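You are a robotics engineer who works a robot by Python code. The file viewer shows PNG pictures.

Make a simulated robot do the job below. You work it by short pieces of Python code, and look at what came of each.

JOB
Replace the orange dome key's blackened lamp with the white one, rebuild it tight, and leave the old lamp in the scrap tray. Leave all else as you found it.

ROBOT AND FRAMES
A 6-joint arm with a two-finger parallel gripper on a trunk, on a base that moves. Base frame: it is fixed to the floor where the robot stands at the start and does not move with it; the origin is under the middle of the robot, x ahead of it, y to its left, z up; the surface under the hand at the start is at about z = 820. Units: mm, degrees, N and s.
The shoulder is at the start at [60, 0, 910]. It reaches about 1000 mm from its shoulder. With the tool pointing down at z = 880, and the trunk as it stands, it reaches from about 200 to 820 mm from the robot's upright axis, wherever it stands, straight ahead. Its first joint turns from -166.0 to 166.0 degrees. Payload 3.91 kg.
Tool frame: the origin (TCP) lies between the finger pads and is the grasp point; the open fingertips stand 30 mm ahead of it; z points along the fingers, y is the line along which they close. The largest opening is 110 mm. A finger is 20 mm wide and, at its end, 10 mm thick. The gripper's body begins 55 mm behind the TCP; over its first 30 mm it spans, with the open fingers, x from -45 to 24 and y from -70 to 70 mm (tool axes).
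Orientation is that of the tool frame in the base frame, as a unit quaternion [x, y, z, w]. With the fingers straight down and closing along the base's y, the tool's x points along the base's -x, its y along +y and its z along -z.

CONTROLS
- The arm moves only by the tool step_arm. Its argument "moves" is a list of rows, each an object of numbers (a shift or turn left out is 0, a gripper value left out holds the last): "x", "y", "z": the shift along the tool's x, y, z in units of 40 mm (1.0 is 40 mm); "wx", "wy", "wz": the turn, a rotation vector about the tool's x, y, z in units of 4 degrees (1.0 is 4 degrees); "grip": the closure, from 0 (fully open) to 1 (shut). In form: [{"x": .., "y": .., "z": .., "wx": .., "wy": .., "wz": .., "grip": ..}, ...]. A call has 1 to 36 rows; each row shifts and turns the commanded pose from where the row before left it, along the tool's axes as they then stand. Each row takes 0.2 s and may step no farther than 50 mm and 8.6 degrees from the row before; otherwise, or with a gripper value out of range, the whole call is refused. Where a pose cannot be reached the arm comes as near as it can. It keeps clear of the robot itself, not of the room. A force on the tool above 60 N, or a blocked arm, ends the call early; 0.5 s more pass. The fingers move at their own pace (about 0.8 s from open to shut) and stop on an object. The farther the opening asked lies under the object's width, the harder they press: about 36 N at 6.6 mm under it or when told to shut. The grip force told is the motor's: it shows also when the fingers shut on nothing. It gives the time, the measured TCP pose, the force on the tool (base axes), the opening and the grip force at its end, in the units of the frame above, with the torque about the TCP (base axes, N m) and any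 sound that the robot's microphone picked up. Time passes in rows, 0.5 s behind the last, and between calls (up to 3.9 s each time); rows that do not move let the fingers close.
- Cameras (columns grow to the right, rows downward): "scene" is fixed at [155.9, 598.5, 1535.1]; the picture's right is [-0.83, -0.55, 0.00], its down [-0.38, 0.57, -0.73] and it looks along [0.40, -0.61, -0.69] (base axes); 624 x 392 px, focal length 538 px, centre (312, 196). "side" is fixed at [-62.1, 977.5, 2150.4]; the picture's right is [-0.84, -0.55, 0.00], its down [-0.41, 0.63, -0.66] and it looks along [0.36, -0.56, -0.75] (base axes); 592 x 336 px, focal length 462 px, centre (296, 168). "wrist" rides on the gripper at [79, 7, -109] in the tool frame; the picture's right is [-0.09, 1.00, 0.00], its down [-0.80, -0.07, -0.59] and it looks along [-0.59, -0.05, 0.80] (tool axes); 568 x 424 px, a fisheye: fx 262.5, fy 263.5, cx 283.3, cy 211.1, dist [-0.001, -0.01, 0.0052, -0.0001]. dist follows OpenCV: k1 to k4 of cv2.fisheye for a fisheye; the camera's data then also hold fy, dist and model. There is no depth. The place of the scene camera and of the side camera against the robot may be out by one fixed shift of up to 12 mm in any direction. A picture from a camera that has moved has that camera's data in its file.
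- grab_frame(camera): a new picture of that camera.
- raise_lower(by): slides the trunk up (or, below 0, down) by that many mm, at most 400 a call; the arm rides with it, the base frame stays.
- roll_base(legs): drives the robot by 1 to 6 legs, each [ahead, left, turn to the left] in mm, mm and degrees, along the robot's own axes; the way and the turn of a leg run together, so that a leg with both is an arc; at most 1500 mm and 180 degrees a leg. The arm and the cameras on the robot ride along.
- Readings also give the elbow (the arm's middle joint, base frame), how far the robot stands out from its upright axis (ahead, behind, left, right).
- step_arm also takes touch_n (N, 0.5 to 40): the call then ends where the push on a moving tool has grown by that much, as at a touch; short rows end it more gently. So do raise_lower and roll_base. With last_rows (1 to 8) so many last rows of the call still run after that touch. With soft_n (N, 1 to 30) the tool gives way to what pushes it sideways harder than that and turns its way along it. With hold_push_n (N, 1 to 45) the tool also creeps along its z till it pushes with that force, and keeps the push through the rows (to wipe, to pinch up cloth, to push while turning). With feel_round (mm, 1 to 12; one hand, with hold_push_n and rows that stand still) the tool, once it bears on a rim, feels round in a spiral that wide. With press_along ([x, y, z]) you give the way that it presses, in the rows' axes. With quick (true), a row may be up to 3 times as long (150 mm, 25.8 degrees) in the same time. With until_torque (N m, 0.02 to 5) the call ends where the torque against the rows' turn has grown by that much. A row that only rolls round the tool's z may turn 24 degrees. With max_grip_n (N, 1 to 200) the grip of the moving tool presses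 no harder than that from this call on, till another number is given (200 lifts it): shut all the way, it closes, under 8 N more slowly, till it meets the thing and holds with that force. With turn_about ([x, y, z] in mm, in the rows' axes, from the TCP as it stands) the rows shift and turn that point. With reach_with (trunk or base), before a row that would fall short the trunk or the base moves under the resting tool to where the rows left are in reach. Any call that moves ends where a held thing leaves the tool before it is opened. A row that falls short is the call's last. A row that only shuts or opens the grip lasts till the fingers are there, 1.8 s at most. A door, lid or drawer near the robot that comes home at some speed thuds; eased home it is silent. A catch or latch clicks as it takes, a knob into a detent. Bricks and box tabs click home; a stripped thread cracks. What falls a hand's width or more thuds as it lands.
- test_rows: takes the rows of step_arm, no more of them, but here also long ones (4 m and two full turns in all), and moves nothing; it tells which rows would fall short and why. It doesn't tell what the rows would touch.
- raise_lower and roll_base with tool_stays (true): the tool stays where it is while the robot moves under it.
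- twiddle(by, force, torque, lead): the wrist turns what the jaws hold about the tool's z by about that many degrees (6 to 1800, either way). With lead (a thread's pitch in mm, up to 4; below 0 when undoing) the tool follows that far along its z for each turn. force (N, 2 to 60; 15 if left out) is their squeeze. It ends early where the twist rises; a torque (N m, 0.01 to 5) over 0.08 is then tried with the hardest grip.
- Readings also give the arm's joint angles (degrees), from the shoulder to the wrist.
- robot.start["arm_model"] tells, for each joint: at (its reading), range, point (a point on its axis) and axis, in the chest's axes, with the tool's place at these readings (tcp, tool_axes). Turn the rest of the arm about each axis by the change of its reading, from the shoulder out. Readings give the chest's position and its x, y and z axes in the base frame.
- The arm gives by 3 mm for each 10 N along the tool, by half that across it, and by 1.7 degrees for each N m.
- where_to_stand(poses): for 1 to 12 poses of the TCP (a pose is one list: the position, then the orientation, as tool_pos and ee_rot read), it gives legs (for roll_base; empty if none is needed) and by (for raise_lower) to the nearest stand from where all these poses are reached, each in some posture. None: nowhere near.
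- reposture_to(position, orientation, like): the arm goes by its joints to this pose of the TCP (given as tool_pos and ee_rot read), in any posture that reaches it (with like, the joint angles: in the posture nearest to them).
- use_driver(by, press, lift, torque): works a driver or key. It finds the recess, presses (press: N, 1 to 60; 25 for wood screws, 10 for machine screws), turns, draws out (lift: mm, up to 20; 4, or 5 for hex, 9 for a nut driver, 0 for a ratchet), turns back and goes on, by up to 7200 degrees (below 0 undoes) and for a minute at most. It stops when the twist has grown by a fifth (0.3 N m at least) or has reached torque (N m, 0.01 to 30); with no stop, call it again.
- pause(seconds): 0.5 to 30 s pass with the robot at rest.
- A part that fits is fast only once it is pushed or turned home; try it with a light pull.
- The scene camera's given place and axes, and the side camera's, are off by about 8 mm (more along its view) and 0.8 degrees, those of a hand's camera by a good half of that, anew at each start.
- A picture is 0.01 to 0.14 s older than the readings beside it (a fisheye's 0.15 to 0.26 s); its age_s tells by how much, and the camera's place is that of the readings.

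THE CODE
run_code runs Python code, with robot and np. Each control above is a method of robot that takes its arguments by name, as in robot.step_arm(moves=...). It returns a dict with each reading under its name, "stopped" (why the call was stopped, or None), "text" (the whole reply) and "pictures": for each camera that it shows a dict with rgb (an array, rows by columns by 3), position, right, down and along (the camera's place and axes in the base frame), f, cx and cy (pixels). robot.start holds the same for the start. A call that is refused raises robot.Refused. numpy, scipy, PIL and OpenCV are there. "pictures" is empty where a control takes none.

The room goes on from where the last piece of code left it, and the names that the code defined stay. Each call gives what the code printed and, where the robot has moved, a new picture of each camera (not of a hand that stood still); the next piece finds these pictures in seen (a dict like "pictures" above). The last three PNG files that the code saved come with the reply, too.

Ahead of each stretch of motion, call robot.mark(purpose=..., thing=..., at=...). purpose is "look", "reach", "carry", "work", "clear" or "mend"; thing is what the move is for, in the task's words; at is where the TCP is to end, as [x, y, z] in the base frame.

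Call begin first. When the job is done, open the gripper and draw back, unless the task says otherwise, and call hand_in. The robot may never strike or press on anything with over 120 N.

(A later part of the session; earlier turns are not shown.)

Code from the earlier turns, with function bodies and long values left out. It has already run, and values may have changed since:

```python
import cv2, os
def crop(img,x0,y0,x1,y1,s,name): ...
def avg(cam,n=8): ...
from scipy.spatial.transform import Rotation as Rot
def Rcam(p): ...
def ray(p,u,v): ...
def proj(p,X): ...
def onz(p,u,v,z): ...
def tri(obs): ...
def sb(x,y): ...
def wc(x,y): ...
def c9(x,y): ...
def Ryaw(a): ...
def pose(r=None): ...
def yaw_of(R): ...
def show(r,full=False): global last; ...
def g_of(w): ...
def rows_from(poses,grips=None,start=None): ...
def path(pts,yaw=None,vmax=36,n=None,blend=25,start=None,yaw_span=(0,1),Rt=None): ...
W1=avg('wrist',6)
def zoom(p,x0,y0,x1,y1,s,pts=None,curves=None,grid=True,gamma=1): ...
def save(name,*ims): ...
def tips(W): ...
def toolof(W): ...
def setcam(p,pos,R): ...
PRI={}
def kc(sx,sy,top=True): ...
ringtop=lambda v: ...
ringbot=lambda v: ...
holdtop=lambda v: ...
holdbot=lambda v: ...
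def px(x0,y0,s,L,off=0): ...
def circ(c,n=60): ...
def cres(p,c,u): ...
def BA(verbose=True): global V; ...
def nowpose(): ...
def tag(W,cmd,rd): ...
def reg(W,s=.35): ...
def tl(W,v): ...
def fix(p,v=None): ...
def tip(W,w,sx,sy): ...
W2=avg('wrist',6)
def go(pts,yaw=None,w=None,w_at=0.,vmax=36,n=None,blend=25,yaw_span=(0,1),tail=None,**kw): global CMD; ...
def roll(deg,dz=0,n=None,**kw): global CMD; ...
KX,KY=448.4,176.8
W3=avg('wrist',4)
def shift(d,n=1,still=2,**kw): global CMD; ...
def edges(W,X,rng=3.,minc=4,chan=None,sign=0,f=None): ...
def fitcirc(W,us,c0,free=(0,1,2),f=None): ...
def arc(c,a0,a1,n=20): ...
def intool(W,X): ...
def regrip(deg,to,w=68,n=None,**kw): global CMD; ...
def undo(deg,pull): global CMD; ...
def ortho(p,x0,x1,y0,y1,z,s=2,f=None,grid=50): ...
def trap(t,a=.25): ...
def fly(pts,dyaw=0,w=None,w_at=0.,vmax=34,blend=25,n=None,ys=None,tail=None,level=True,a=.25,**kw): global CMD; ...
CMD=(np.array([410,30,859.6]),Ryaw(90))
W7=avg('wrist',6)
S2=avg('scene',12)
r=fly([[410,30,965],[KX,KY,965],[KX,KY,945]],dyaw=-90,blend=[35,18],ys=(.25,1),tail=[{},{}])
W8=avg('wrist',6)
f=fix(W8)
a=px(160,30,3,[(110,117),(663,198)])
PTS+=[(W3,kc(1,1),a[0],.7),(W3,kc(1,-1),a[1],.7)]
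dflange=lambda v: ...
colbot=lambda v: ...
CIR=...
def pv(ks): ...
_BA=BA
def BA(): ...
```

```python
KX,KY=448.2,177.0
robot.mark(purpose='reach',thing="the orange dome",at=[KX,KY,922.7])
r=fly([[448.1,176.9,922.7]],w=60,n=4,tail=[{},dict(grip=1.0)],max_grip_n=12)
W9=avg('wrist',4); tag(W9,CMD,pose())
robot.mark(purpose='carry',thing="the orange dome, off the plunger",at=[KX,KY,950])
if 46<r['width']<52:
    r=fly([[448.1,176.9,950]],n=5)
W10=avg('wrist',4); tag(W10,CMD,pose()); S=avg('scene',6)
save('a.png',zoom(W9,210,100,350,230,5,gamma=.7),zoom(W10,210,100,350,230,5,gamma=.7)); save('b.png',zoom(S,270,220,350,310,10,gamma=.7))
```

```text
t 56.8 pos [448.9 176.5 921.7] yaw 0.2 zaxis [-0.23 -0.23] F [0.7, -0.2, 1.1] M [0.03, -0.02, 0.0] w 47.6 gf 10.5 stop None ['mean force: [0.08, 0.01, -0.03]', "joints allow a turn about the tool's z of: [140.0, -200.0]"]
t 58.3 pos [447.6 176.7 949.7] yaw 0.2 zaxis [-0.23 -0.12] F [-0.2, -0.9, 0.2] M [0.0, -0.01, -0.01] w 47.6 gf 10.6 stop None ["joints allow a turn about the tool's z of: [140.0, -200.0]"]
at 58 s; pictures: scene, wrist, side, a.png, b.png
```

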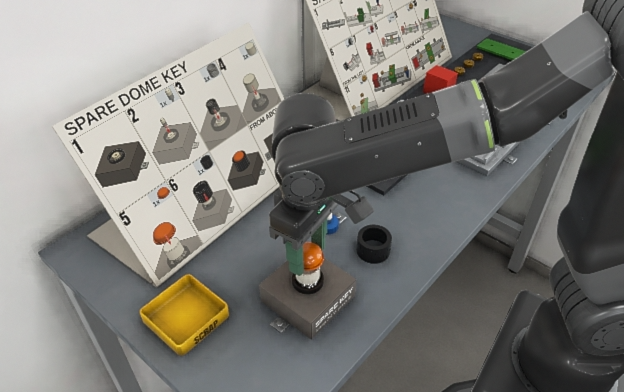

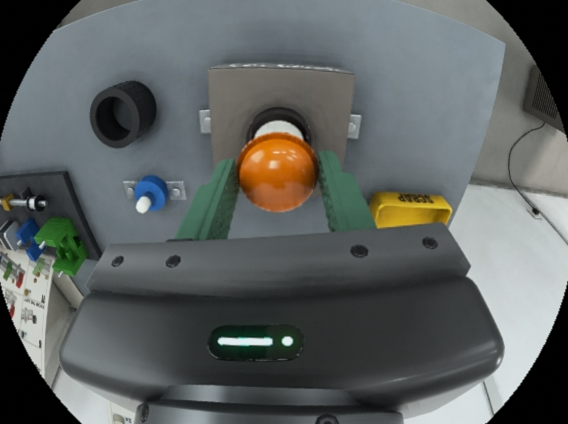

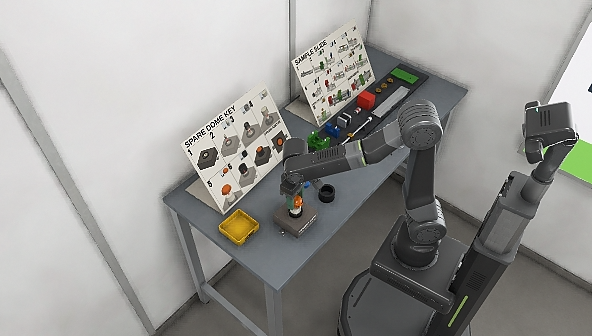

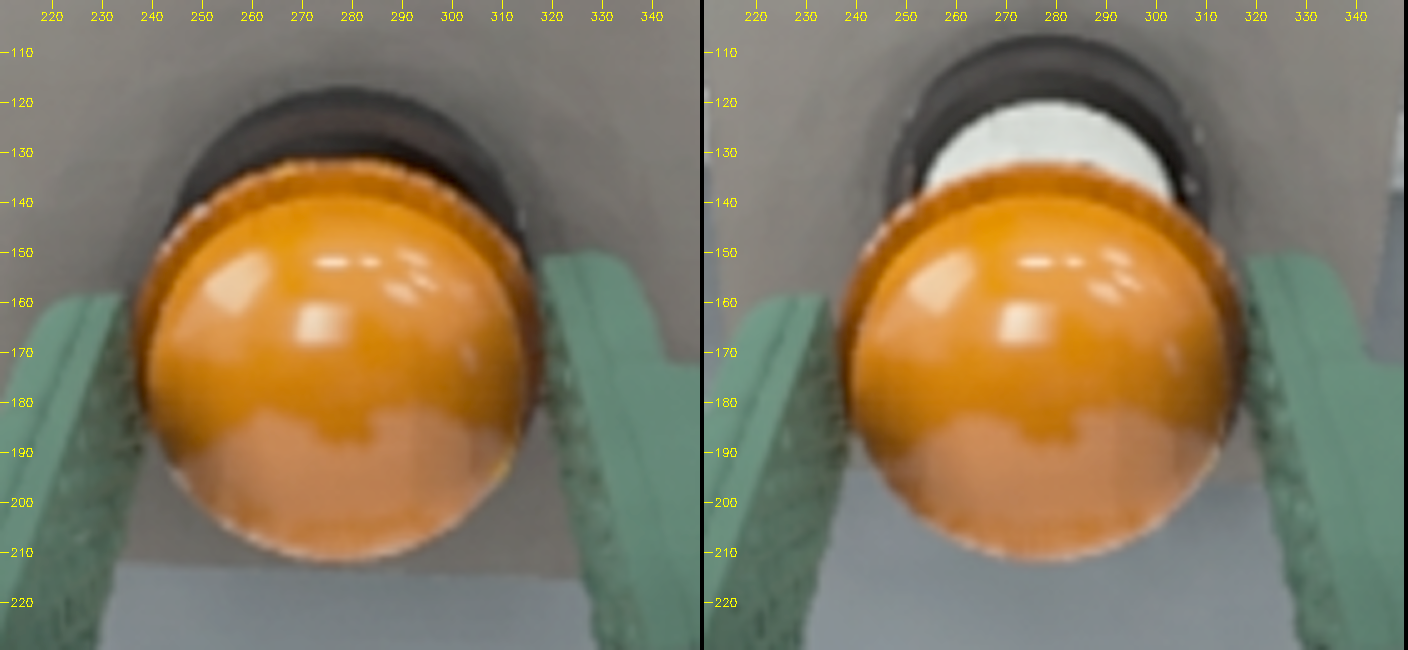

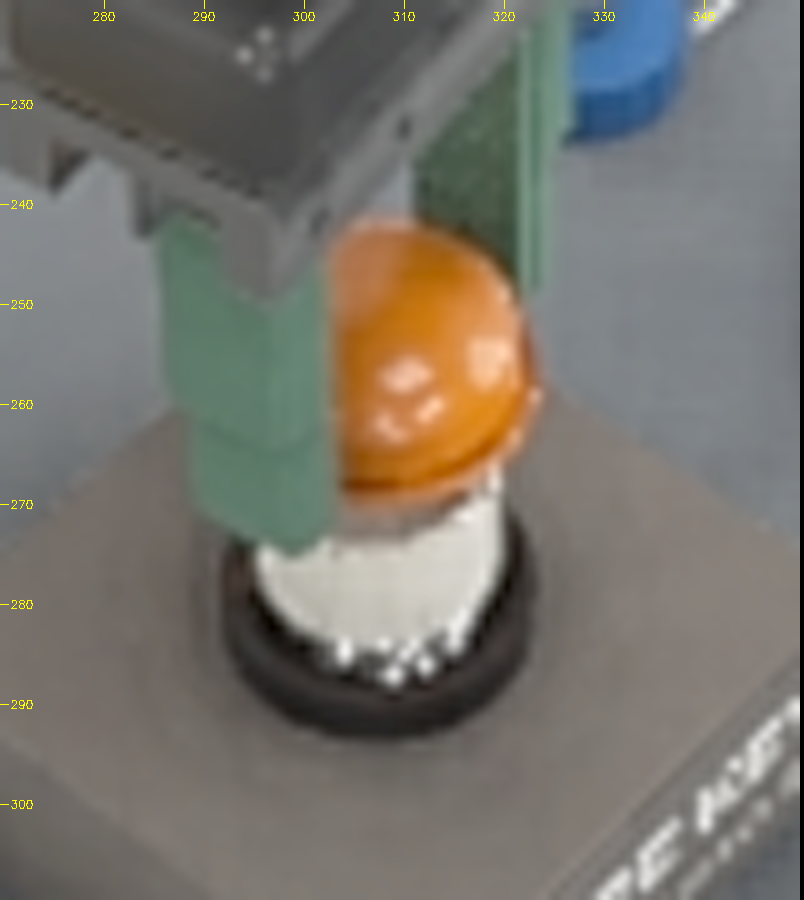

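```python
robot.mark(purpose='carry',thing="the orange dome, to the table",at=[395,325,851])
r=fly([[440,215,958],[395,325,945],[395,325,858]],blend=[20,40],vmax=26)
r=shift([0,0,-12],n=4,still=0,touch_n=2.5)
CMD=(np.array([395,325,r['tool_pos'][2]]),Ryaw(0))
W11=avg('wrist',6); tag(W11,CMD,pose()); S3=avg('scene',10)
save('a.png',zoom(W11,20,60,200,220,7,gamma=.8)); save('b.png',zoom(W11,210,100,350,230,5,gamma=.7))
```

```text
t 60.9 pos [394.3 324.5 856.9] yaw 0.2 zaxis [-0.34 -0.23] F [0.3, -0.3, 0.0] M [0.0, 0.01, 0.0] w 47.6 gf 10.3 stop None ["joints allow a turn about the tool's z of: [120.0, -220.0]"]
t 62.3 pos [394.9 326.  849.5] yaw 0.2 zaxis [-0.23 -0.23] F [0.0, 0.2, -0.1] M [0.0, 0.0, 0.01] w 47.6 gf 10.3 stop stopped in row 4: the force on the tool changed by as much as was asked; the commanded pose now lies on the row's line, as far along as the tool got ["joints allow a turn about the tool's z of: [120.0, -220.0]", "stopped in row 4: the force on the tool changed by as much as was asked; the commanded pose now lies on the row's line, as far along as the tool got"]
at 62 s; pictures: scene, wrist, side, a.png, b.png
```

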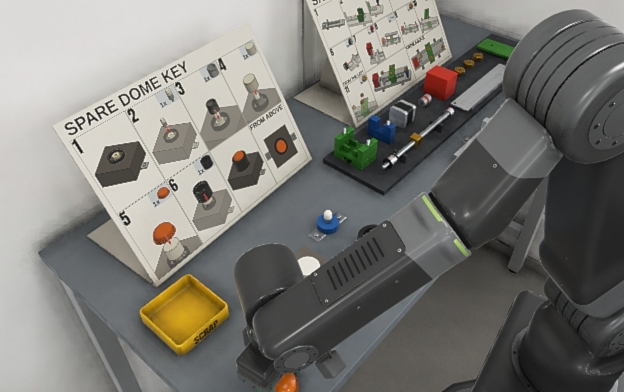

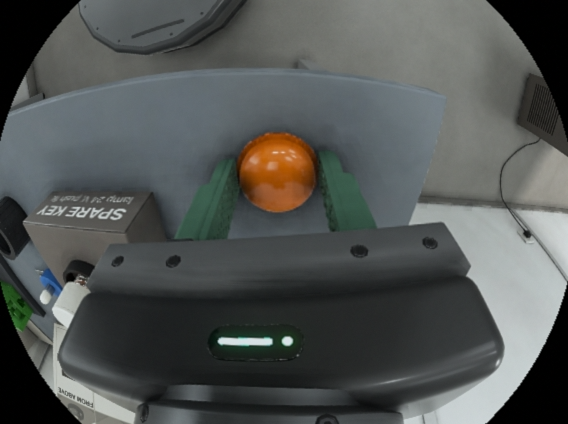

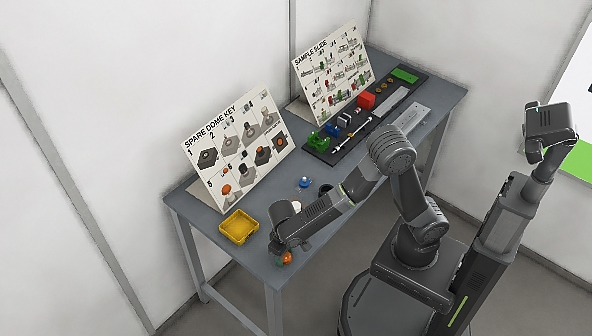

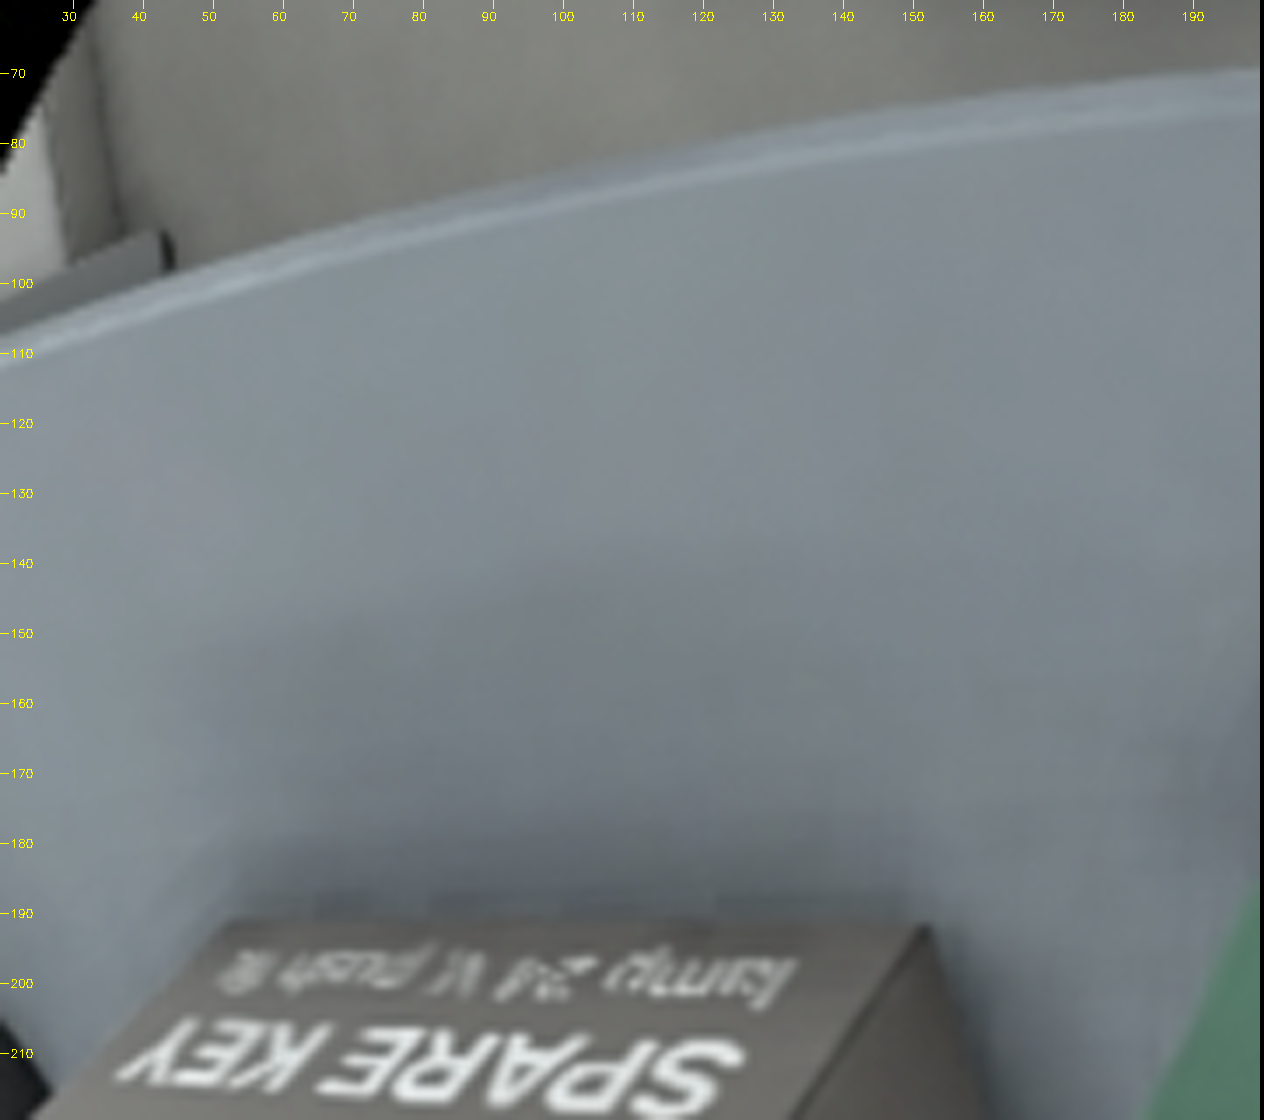

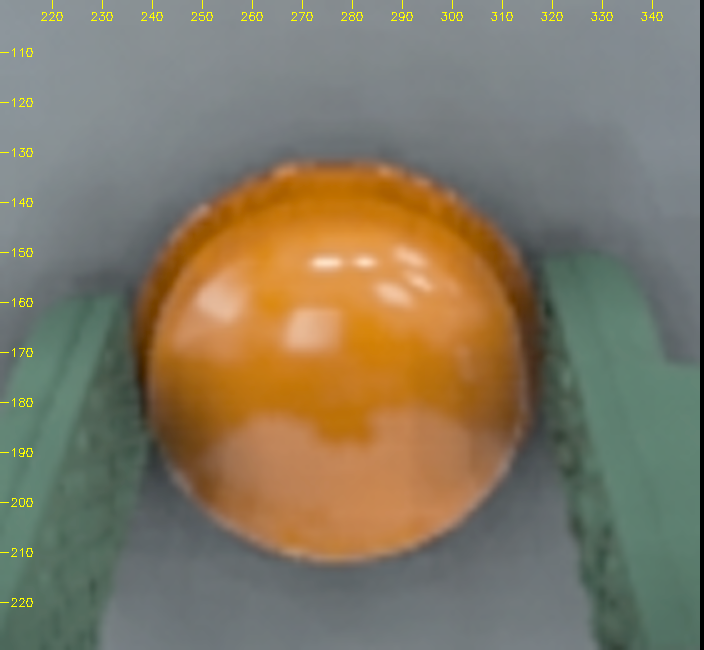

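```python
CMD=(np.array([395,325,849.8]),Ryaw(0))
robot.mark(purpose='clear',thing="the orange dome",at=[395,325,880])
r=robot.step_arm(moves=[dict(grip=g_of(56))]); show(r)
robot.mark(purpose='reach',thing="the pale plunger",at=[KX,KY,940])
r=fly([[395,325,955],[KX,KY,955],[KX,KY,940]],blend=[40,14],tail=[{},{}])
W12=avg('wrist',6); tag(W12,CMD,pose()); S4=avg('scene',10)
f=fix(W12)
save('a.png',zoom(W12,200,55,370,205,6,pts=proj(f,[kc(a,b)(V) for a in(-1,1) for b in (-1,1)]),curves=[proj(f,circ((KX,KY,902,18)))],gamma=.9))
save('b.png',zoom(S4,275,235,345,305,12,curves=[proj(fix(S4),circ((KX,KY,902,18),30))]))
```

```text
t 63.0 pos [394.5 326.3 849.9] yaw 0.3 zaxis [-0.34 -0.23] F [-0.8, 0.2, -0.3] M [0.02, -0.03, 0.02] w 55.6 gf 0.1 stop None ['mean force: [0.19, -0.15, 0.13]', "joints allow a turn about the tool's z of: [120.0, -220.0]"]
t 65.5 pos [449.1 178.  941.5] yaw 0.3 zaxis [-0.34 -0.23] F [0.0, -0.4, -0.4] M [0.03, -0.03, -0.03] w 55.6 gf 0.1 stop None ['mean force: [-0.34, 0.18, 0.11]', "joints allow a turn about the tool's z of: [140.0, -200.0]"]
at 66 s; pictures: scene, wrist, side, a.png, b.png
```

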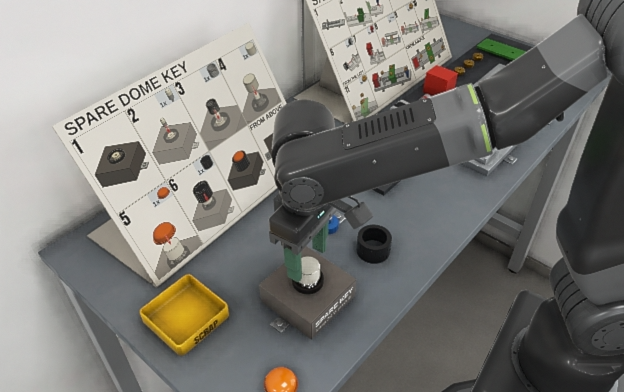

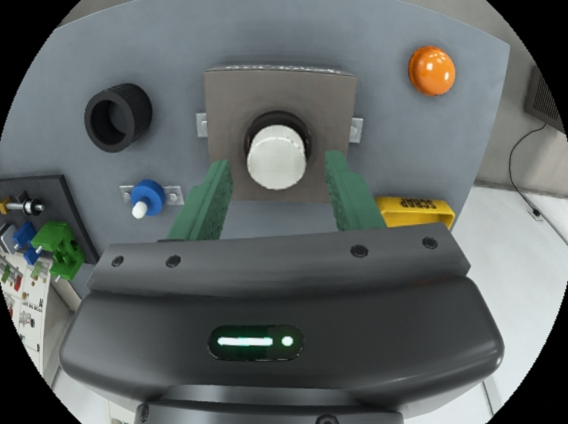

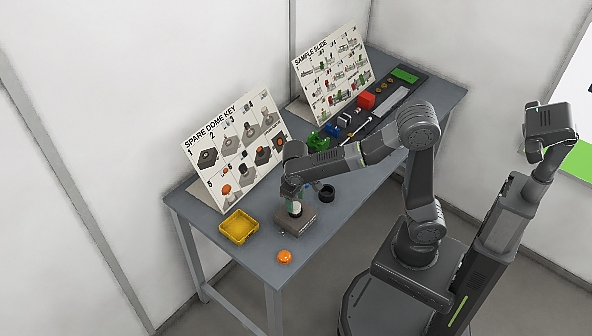

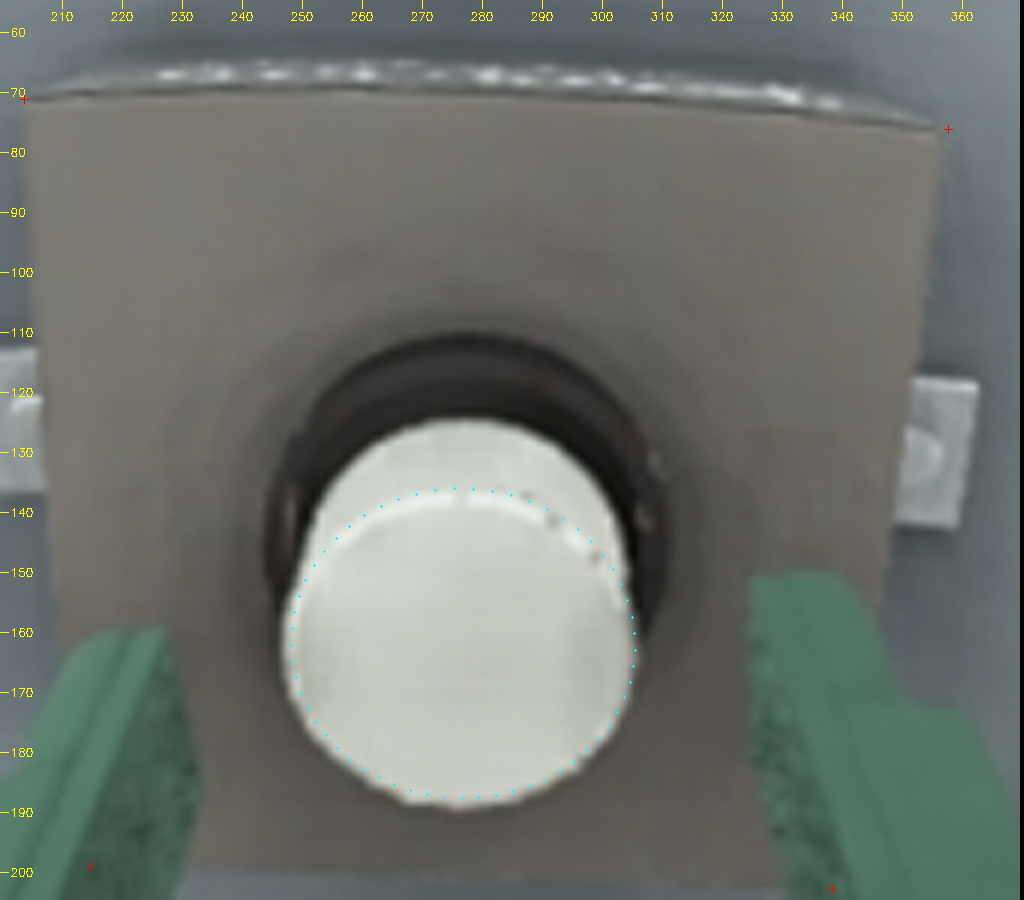

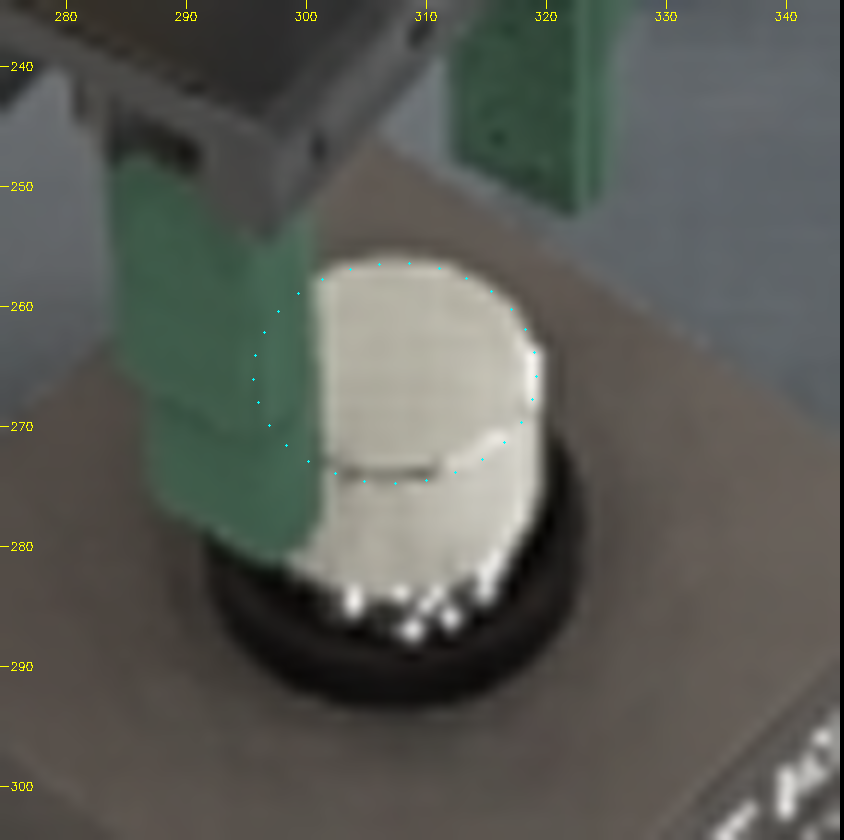

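```python
CMD=(CMD[0],Rot.from_rotvec([-.2,.25,0],degrees=True).as_matrix()@Ryaw(.25)); print(CMD[1][:2,2]*57.3)
robot.mark(purpose='reach',thing="the pale plunger",at=[KX,KY,916])
r=fly([[448.2,176.8,916]],dyaw=-.25,w=48,n=4,tail=[{},dict(grip=1.0)],max_grip_n=12)
W13=avg('wrist',4); tag(W13,CMD,pose())
robot.mark(purpose='carry',thing="the pale plunger, off the spring",at=[KX,KY,952])
if 33<r['width']<40:
    r=fly([[448.2,176.8,952]],n=6)
W14=avg('wrist',4); tag(W14,CMD,pose()); S=avg('scene',6)
save('a.png',zoom(W13,210,100,350,230,5,gamma=.8),zoom(W14,210,100,350,230,5,gamma=.7)); save('b.png',zoom(S,270,220,350,310,10,gamma=.7))
```

```text
[-0.25 -0.2 ]
t 68.3 pos [449.5 175.1 916.4] yaw 0.5 zaxis [0.23 0.  ] F [0.1, 0.0, 0.5] M [0.0, 0.0, 0.01] w 36.0 gf 10.5 stop None ['mean force: [0.06, 0.18, -0.17]', "joints allow a turn about the tool's z of: [140.0, -200.0]"]
t 69.9 pos [447.7 176.9 952.3] yaw 0.5 zaxis [0.23 0.  ] F [-1.0, -0.7, 0.3] M [0.0, -0.02, 0.0] w 36.0 gf 10.5 stop None ["joints allow a turn about the tool's z of: [140.0, -200.0]"]
at 70 s; pictures: scene, wrist, side, a.png, b.png
```

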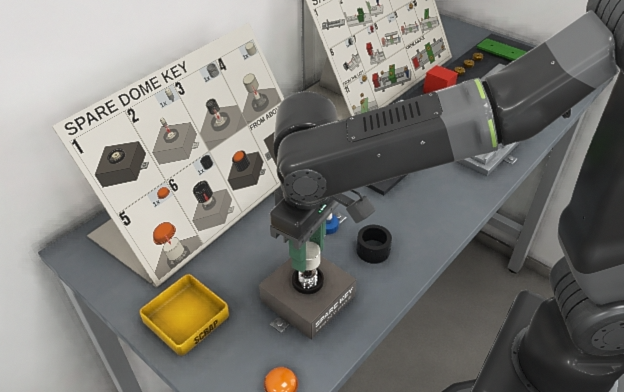

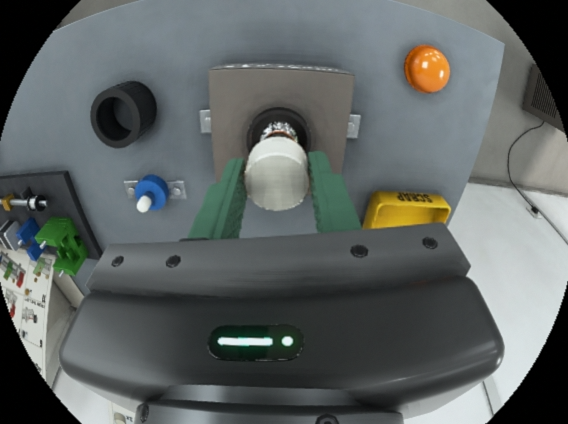

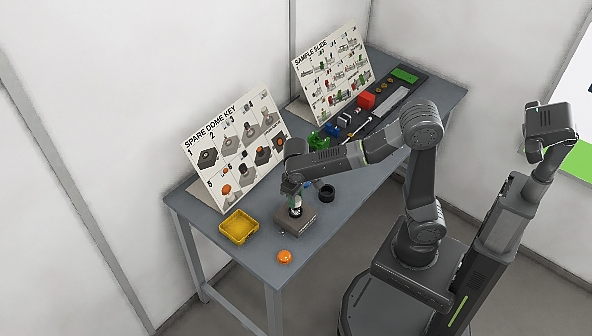

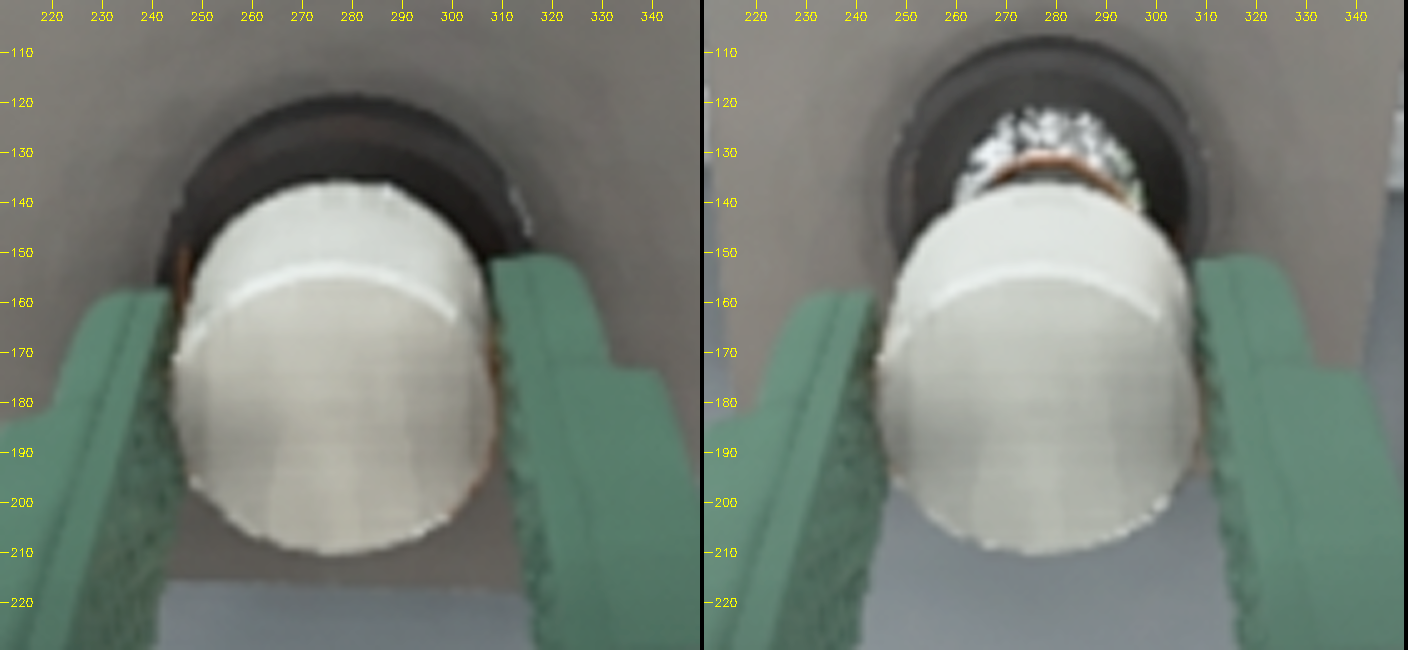

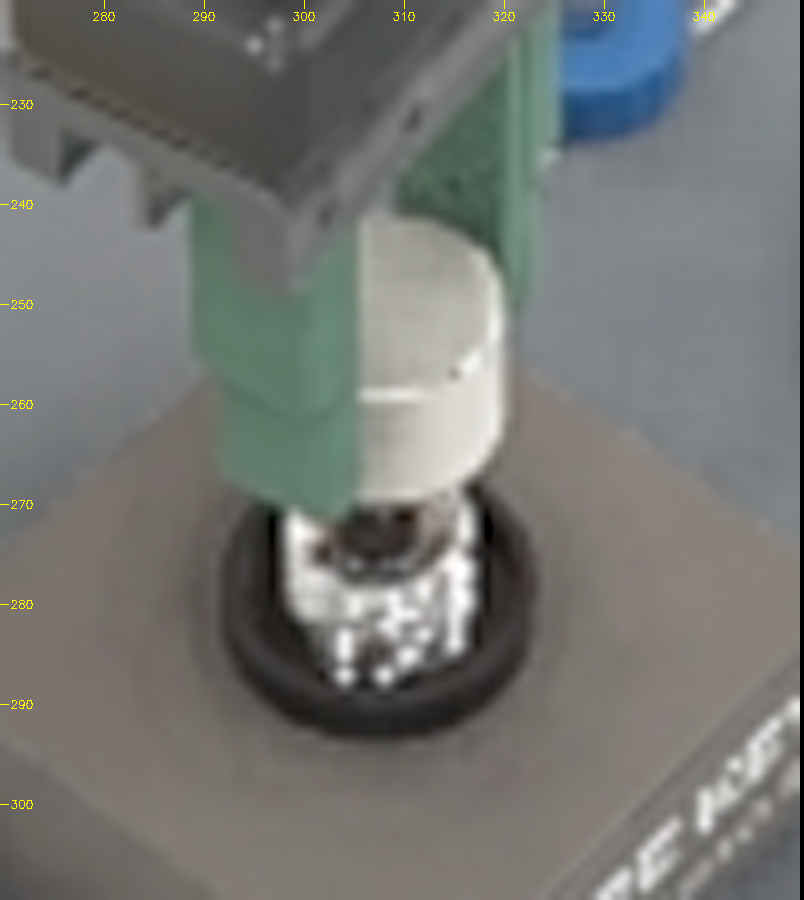

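```python
robot.mark(purpose='carry',thing="the pale plunger, to the table",at=[468,315,858])
r=fly([[453,210,960],[468,315,950],[468,315,866]],blend=[20,40],vmax=26)
r=shift([0,0,-14],n=5,still=0,touch_n=2.5)
PLZ=r['tool_pos'][2]; CMD=(np.array([468,315,PLZ]),Ryaw(0))
W15=avg('wrist',6); tag(W15,CMD,pose()); S5=avg('scene',10)
save('a.png',zoom(W15,40,110,170,240,8,gamma=.8)); save('b.png',zoom(W15,210,100,350,230,5,gamma=.7),zoom(S5,280,240,340,305,10,gamma=.8))
```

```text
t 72.6 pos [467.4 315.6 866.3] yaw 0.3 zaxis [0.11 0.  ] F [-0.1, 0.6, -0.9] M [0.0, 0.02, 0.01] w 36.0 gf 10.0 stop None ["joints allow a turn about the tool's z of: [120.0, -210.0]"]
t 74.2 pos [468.  316.1 856. ] yaw 0.5 zaxis [0.11 0.  ] F [-0.4, 0.1, -0.7] M [0.02, 0.0, -0.01] w 36.0 gf 11.3 stop stopped in row 5: the force on the tool changed by as much as was asked; the commanded pose now lies on the row's line, as far along as the tool got ["joints allow a turn about the tool's z of: [120.0, -210.0]", "stopped in row 5: the force on the tool changed by as much as was asked; the commanded pose now lies on the row's line, as far along as the tool got"]
at 74 s; pictures: scene, wrist, side, a.png, b.png
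```

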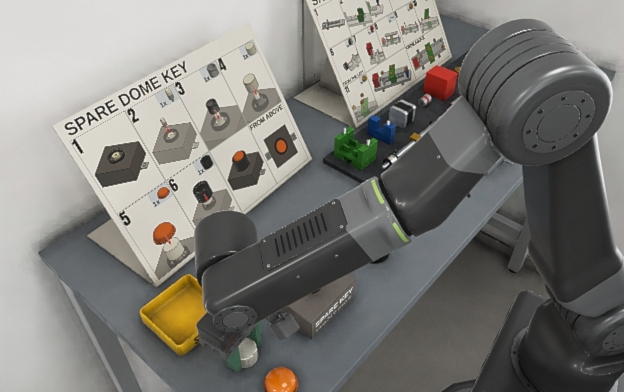

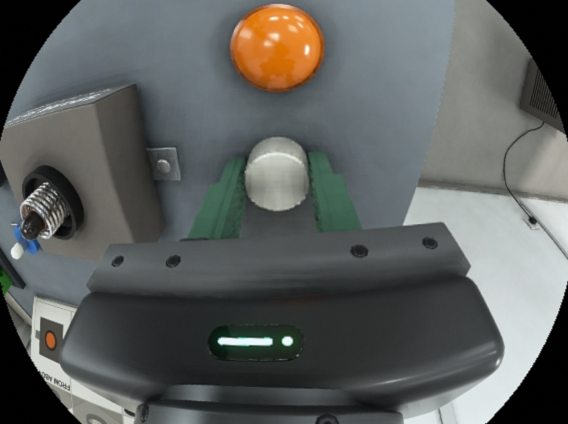

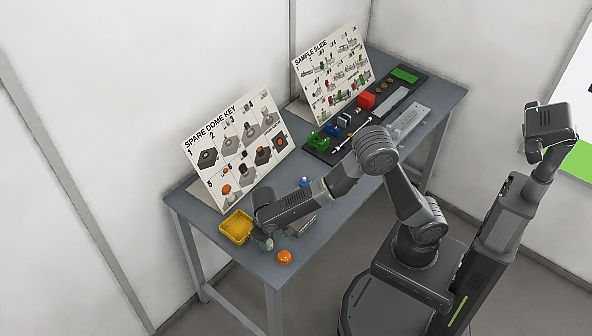

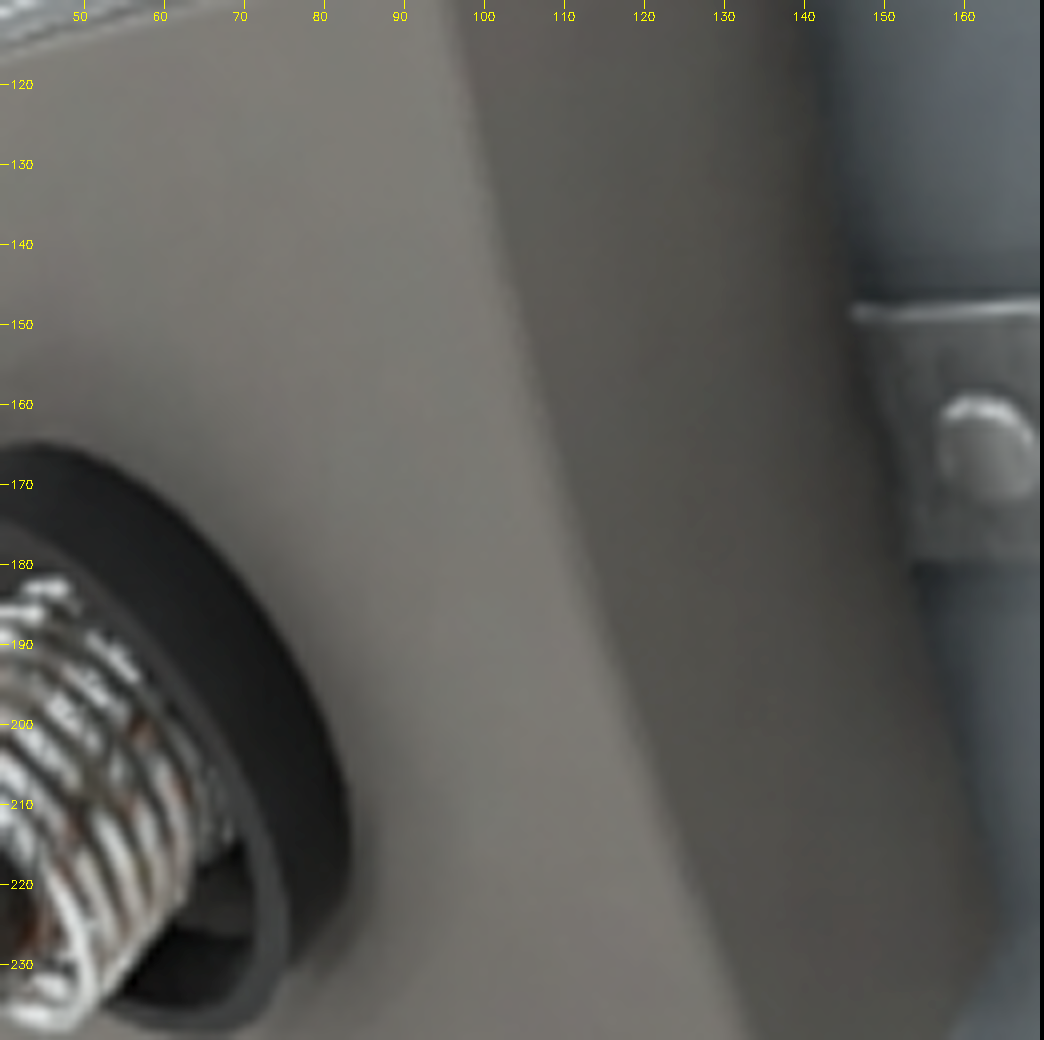

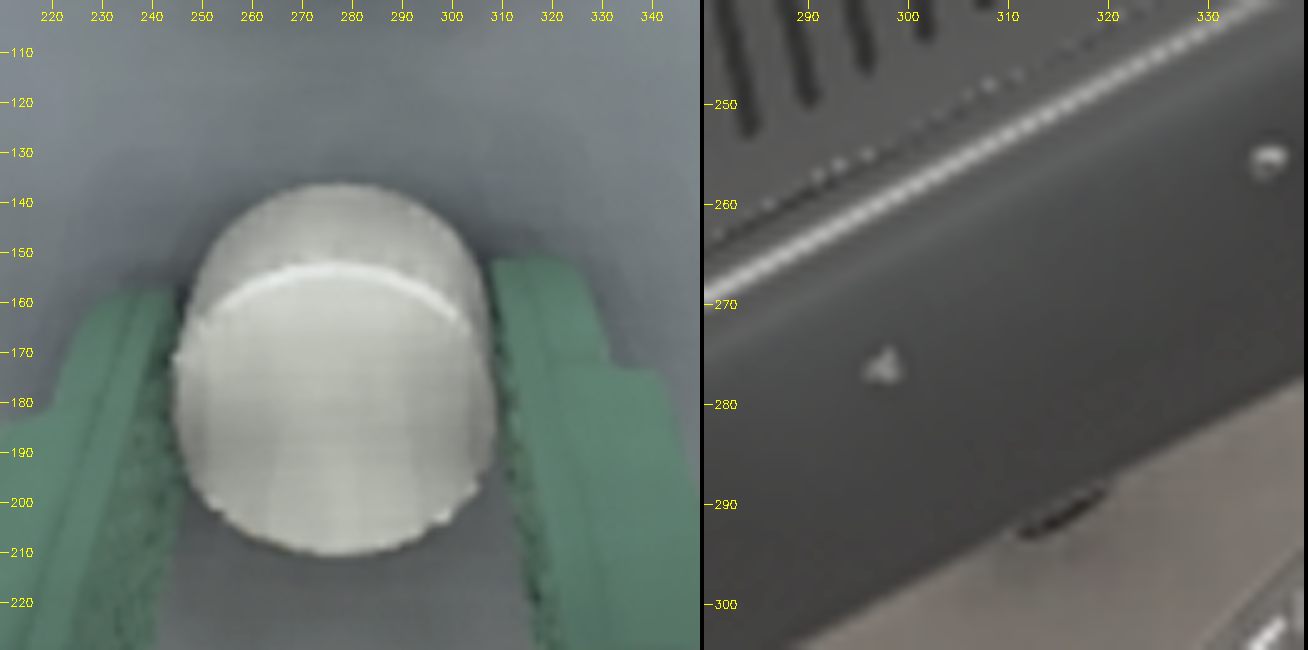

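```python
def virt(W,X,fov=70,size=900,up=(0,0,1),f=None):
    "pinhole view toward X, width fov mm at X"
    f=f or fix(W); X=np.array(X,float); a=X-f['position']; D=np.linalg.norm(a); a/=D
    rt=np.cross(a,up); rt/=np.linalg.norm(rt); dn=np.cross(a,rt)
    g=(np.arange(size)-size/2)*fov/size; U,Vv=np.meshgrid(g,g)
    Pn=X+U[...,None]*rt+Vv[...,None]*dn
    q=proj(f,Pn.reshape(-1,3)).reshape(size,size,2).astype(np.float32)
    im=cv2.remap(W['rgb'],q[...,0],q[...,1],cv2.INTER_CUBIC)
    cam=dict(position=f['position'],right=rt,down=dn,along=a,f=D*size/fov,cx=size/2,cy=size/2,virtual=True)
    return im,cam
def draw(im,cam,curves,col=(0,255,255),gamma=1):
    im=np.ascontiguousarray((255*(im/255.)**gamma).astype(np.uint8))
    for c in curves:
        for u,v in proj(cam,c): cv2.circle(im,(int(round(u)),int(round(v))),1,col,-1)
    return im
im,cam=virt(W15,[KX,KY,882],80,760)
save('a.png',draw(im,cam,[],gamma=.7),draw(im,cam,[circ((KX,KY,863.6,24.2)),circ((KX,KY,871,24.2)),circ((KX,KY,890,15)),np.array([[KX,KY,z] for z in range(860,911,5)])],gamma=.7))
robot.mark(purpose='clear',thing="the pale plunger",at=[468,315,890])
r=robot.step_arm(moves=[dict(grip=g_of(44))]); show(r)
robot.mark(purpose='reach',thing="the spring round the blackened lamp",at=[KX,KY,936])
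r=fly([[468,315,950],[KX,KY,950],[KX,KY,936]],blend=[35,13],tail=[{},{}])
W16=avg('wrist',6); tag(W16,CMD,pose()); S6=avg('scene',10)
f=fix(W16)
save('b.png',zoom(W16,230,100,330,200,9,gamma=.7)); save('c.png',zoom(S6,275,235,345,305,12,gamma=.8))
```

```text
t 74.8 pos [467.8 316.4 856.2] yaw 0.5 zaxis [ 0.12 -0.11] F [-0.4, 0.1, 0.4] M [-0.02, 0.02, -0.01] w 43.9 gf 0.1 stop None ['mean force: [-0.09, 0.17, -0.11]', "joints allow a turn about the tool's z of: [120.0, -210.0]"]
t 77.0 pos [447.9 175.9 934.9] yaw 0.5 zaxis [0.11 0.  ] F [0.2, -0.6, -1.0] M [-0.01, -0.01, 0.01] w 43.9 gf 0.0 stop None ['mean force: [0.14, 0.29, 0.32]', "joints allow a turn about the tool's z of: [140.0, -200.0]"]
at 77 s; pictures: scene, wrist, side, a.png, b.png, c.png
```

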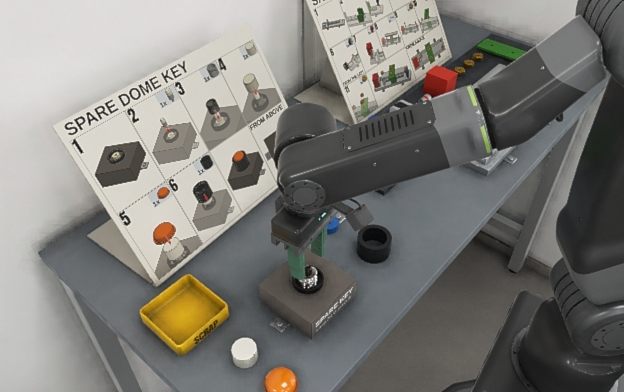

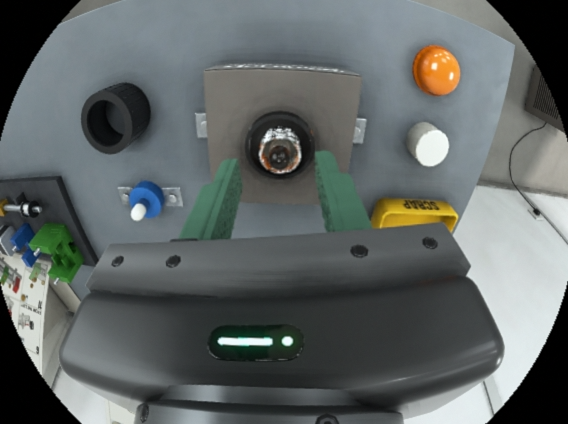

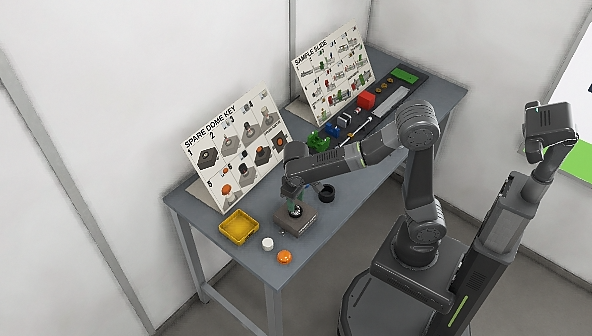

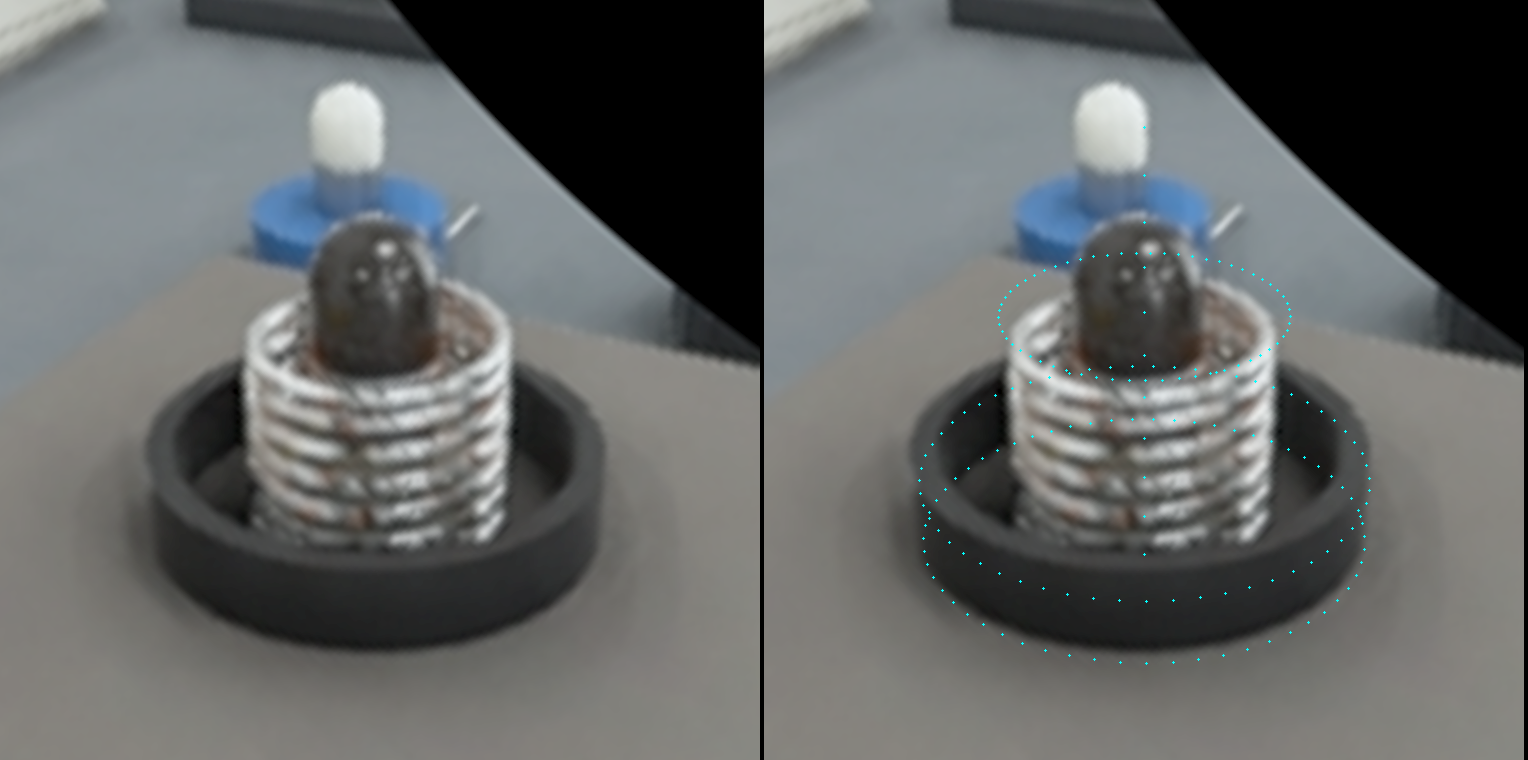

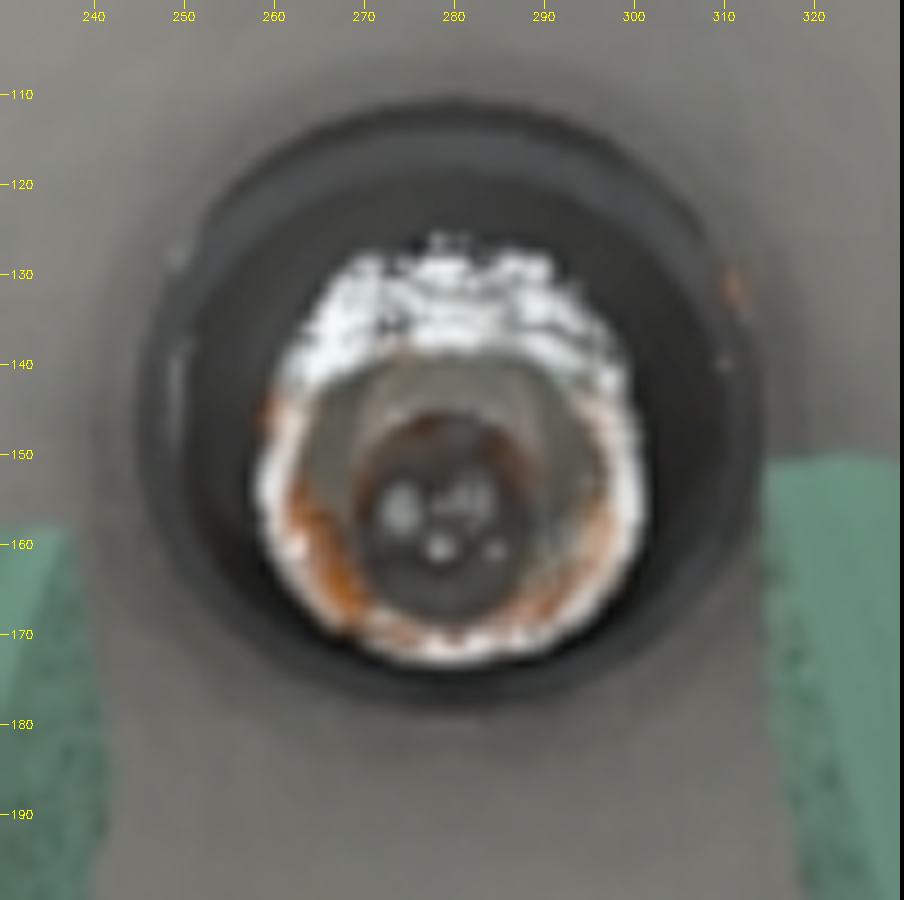

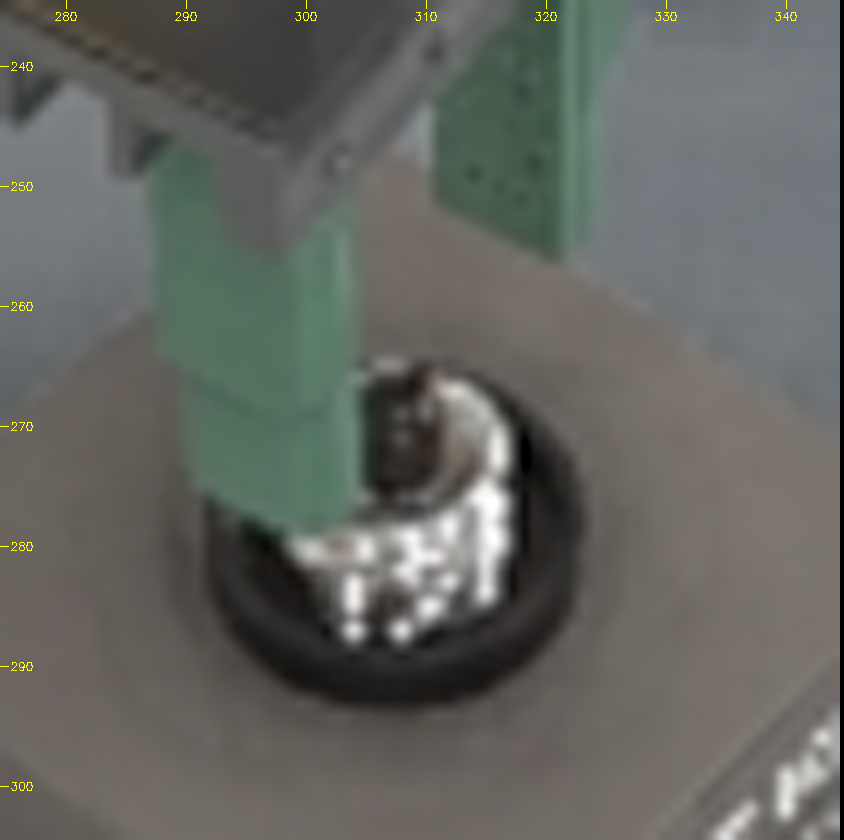

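```python
def v2px(W,cam,L,f=None):
    f=f or fix(W)
    return [tuple(proj(f,cam['position']+100*ray(cam,u,v))[0]) for u,v in L]
c15top=v2px(W15,cam,[(146,462),(606,462),(376,572),(250,550),(500,552),(200,376),(560,378)])
c15bot=v2px(W15,cam,[(376,650),(230,612),(520,615)])
s15=v2px(W15,cam,[(245,345),(513,335),(376,402),(290,388),(470,382),(290,292),(470,288)])
save('a.png',zoom(W15,0,70,190,280,5,pts=proj(fix(W15),[kc(a,b,t)(V) for a in(-1,1) for b in (-1,1) for t in (0,1)]),gamma=.8))
save('b.png',zoom(W16,190,55,380,215,6,pts=proj(fix(W16),[kc(a,b)(V) for a in(-1,1) for b in (-1,1)]),gamma=.7))
```

```text
at 77 s; pictures: a.png, b.png
```

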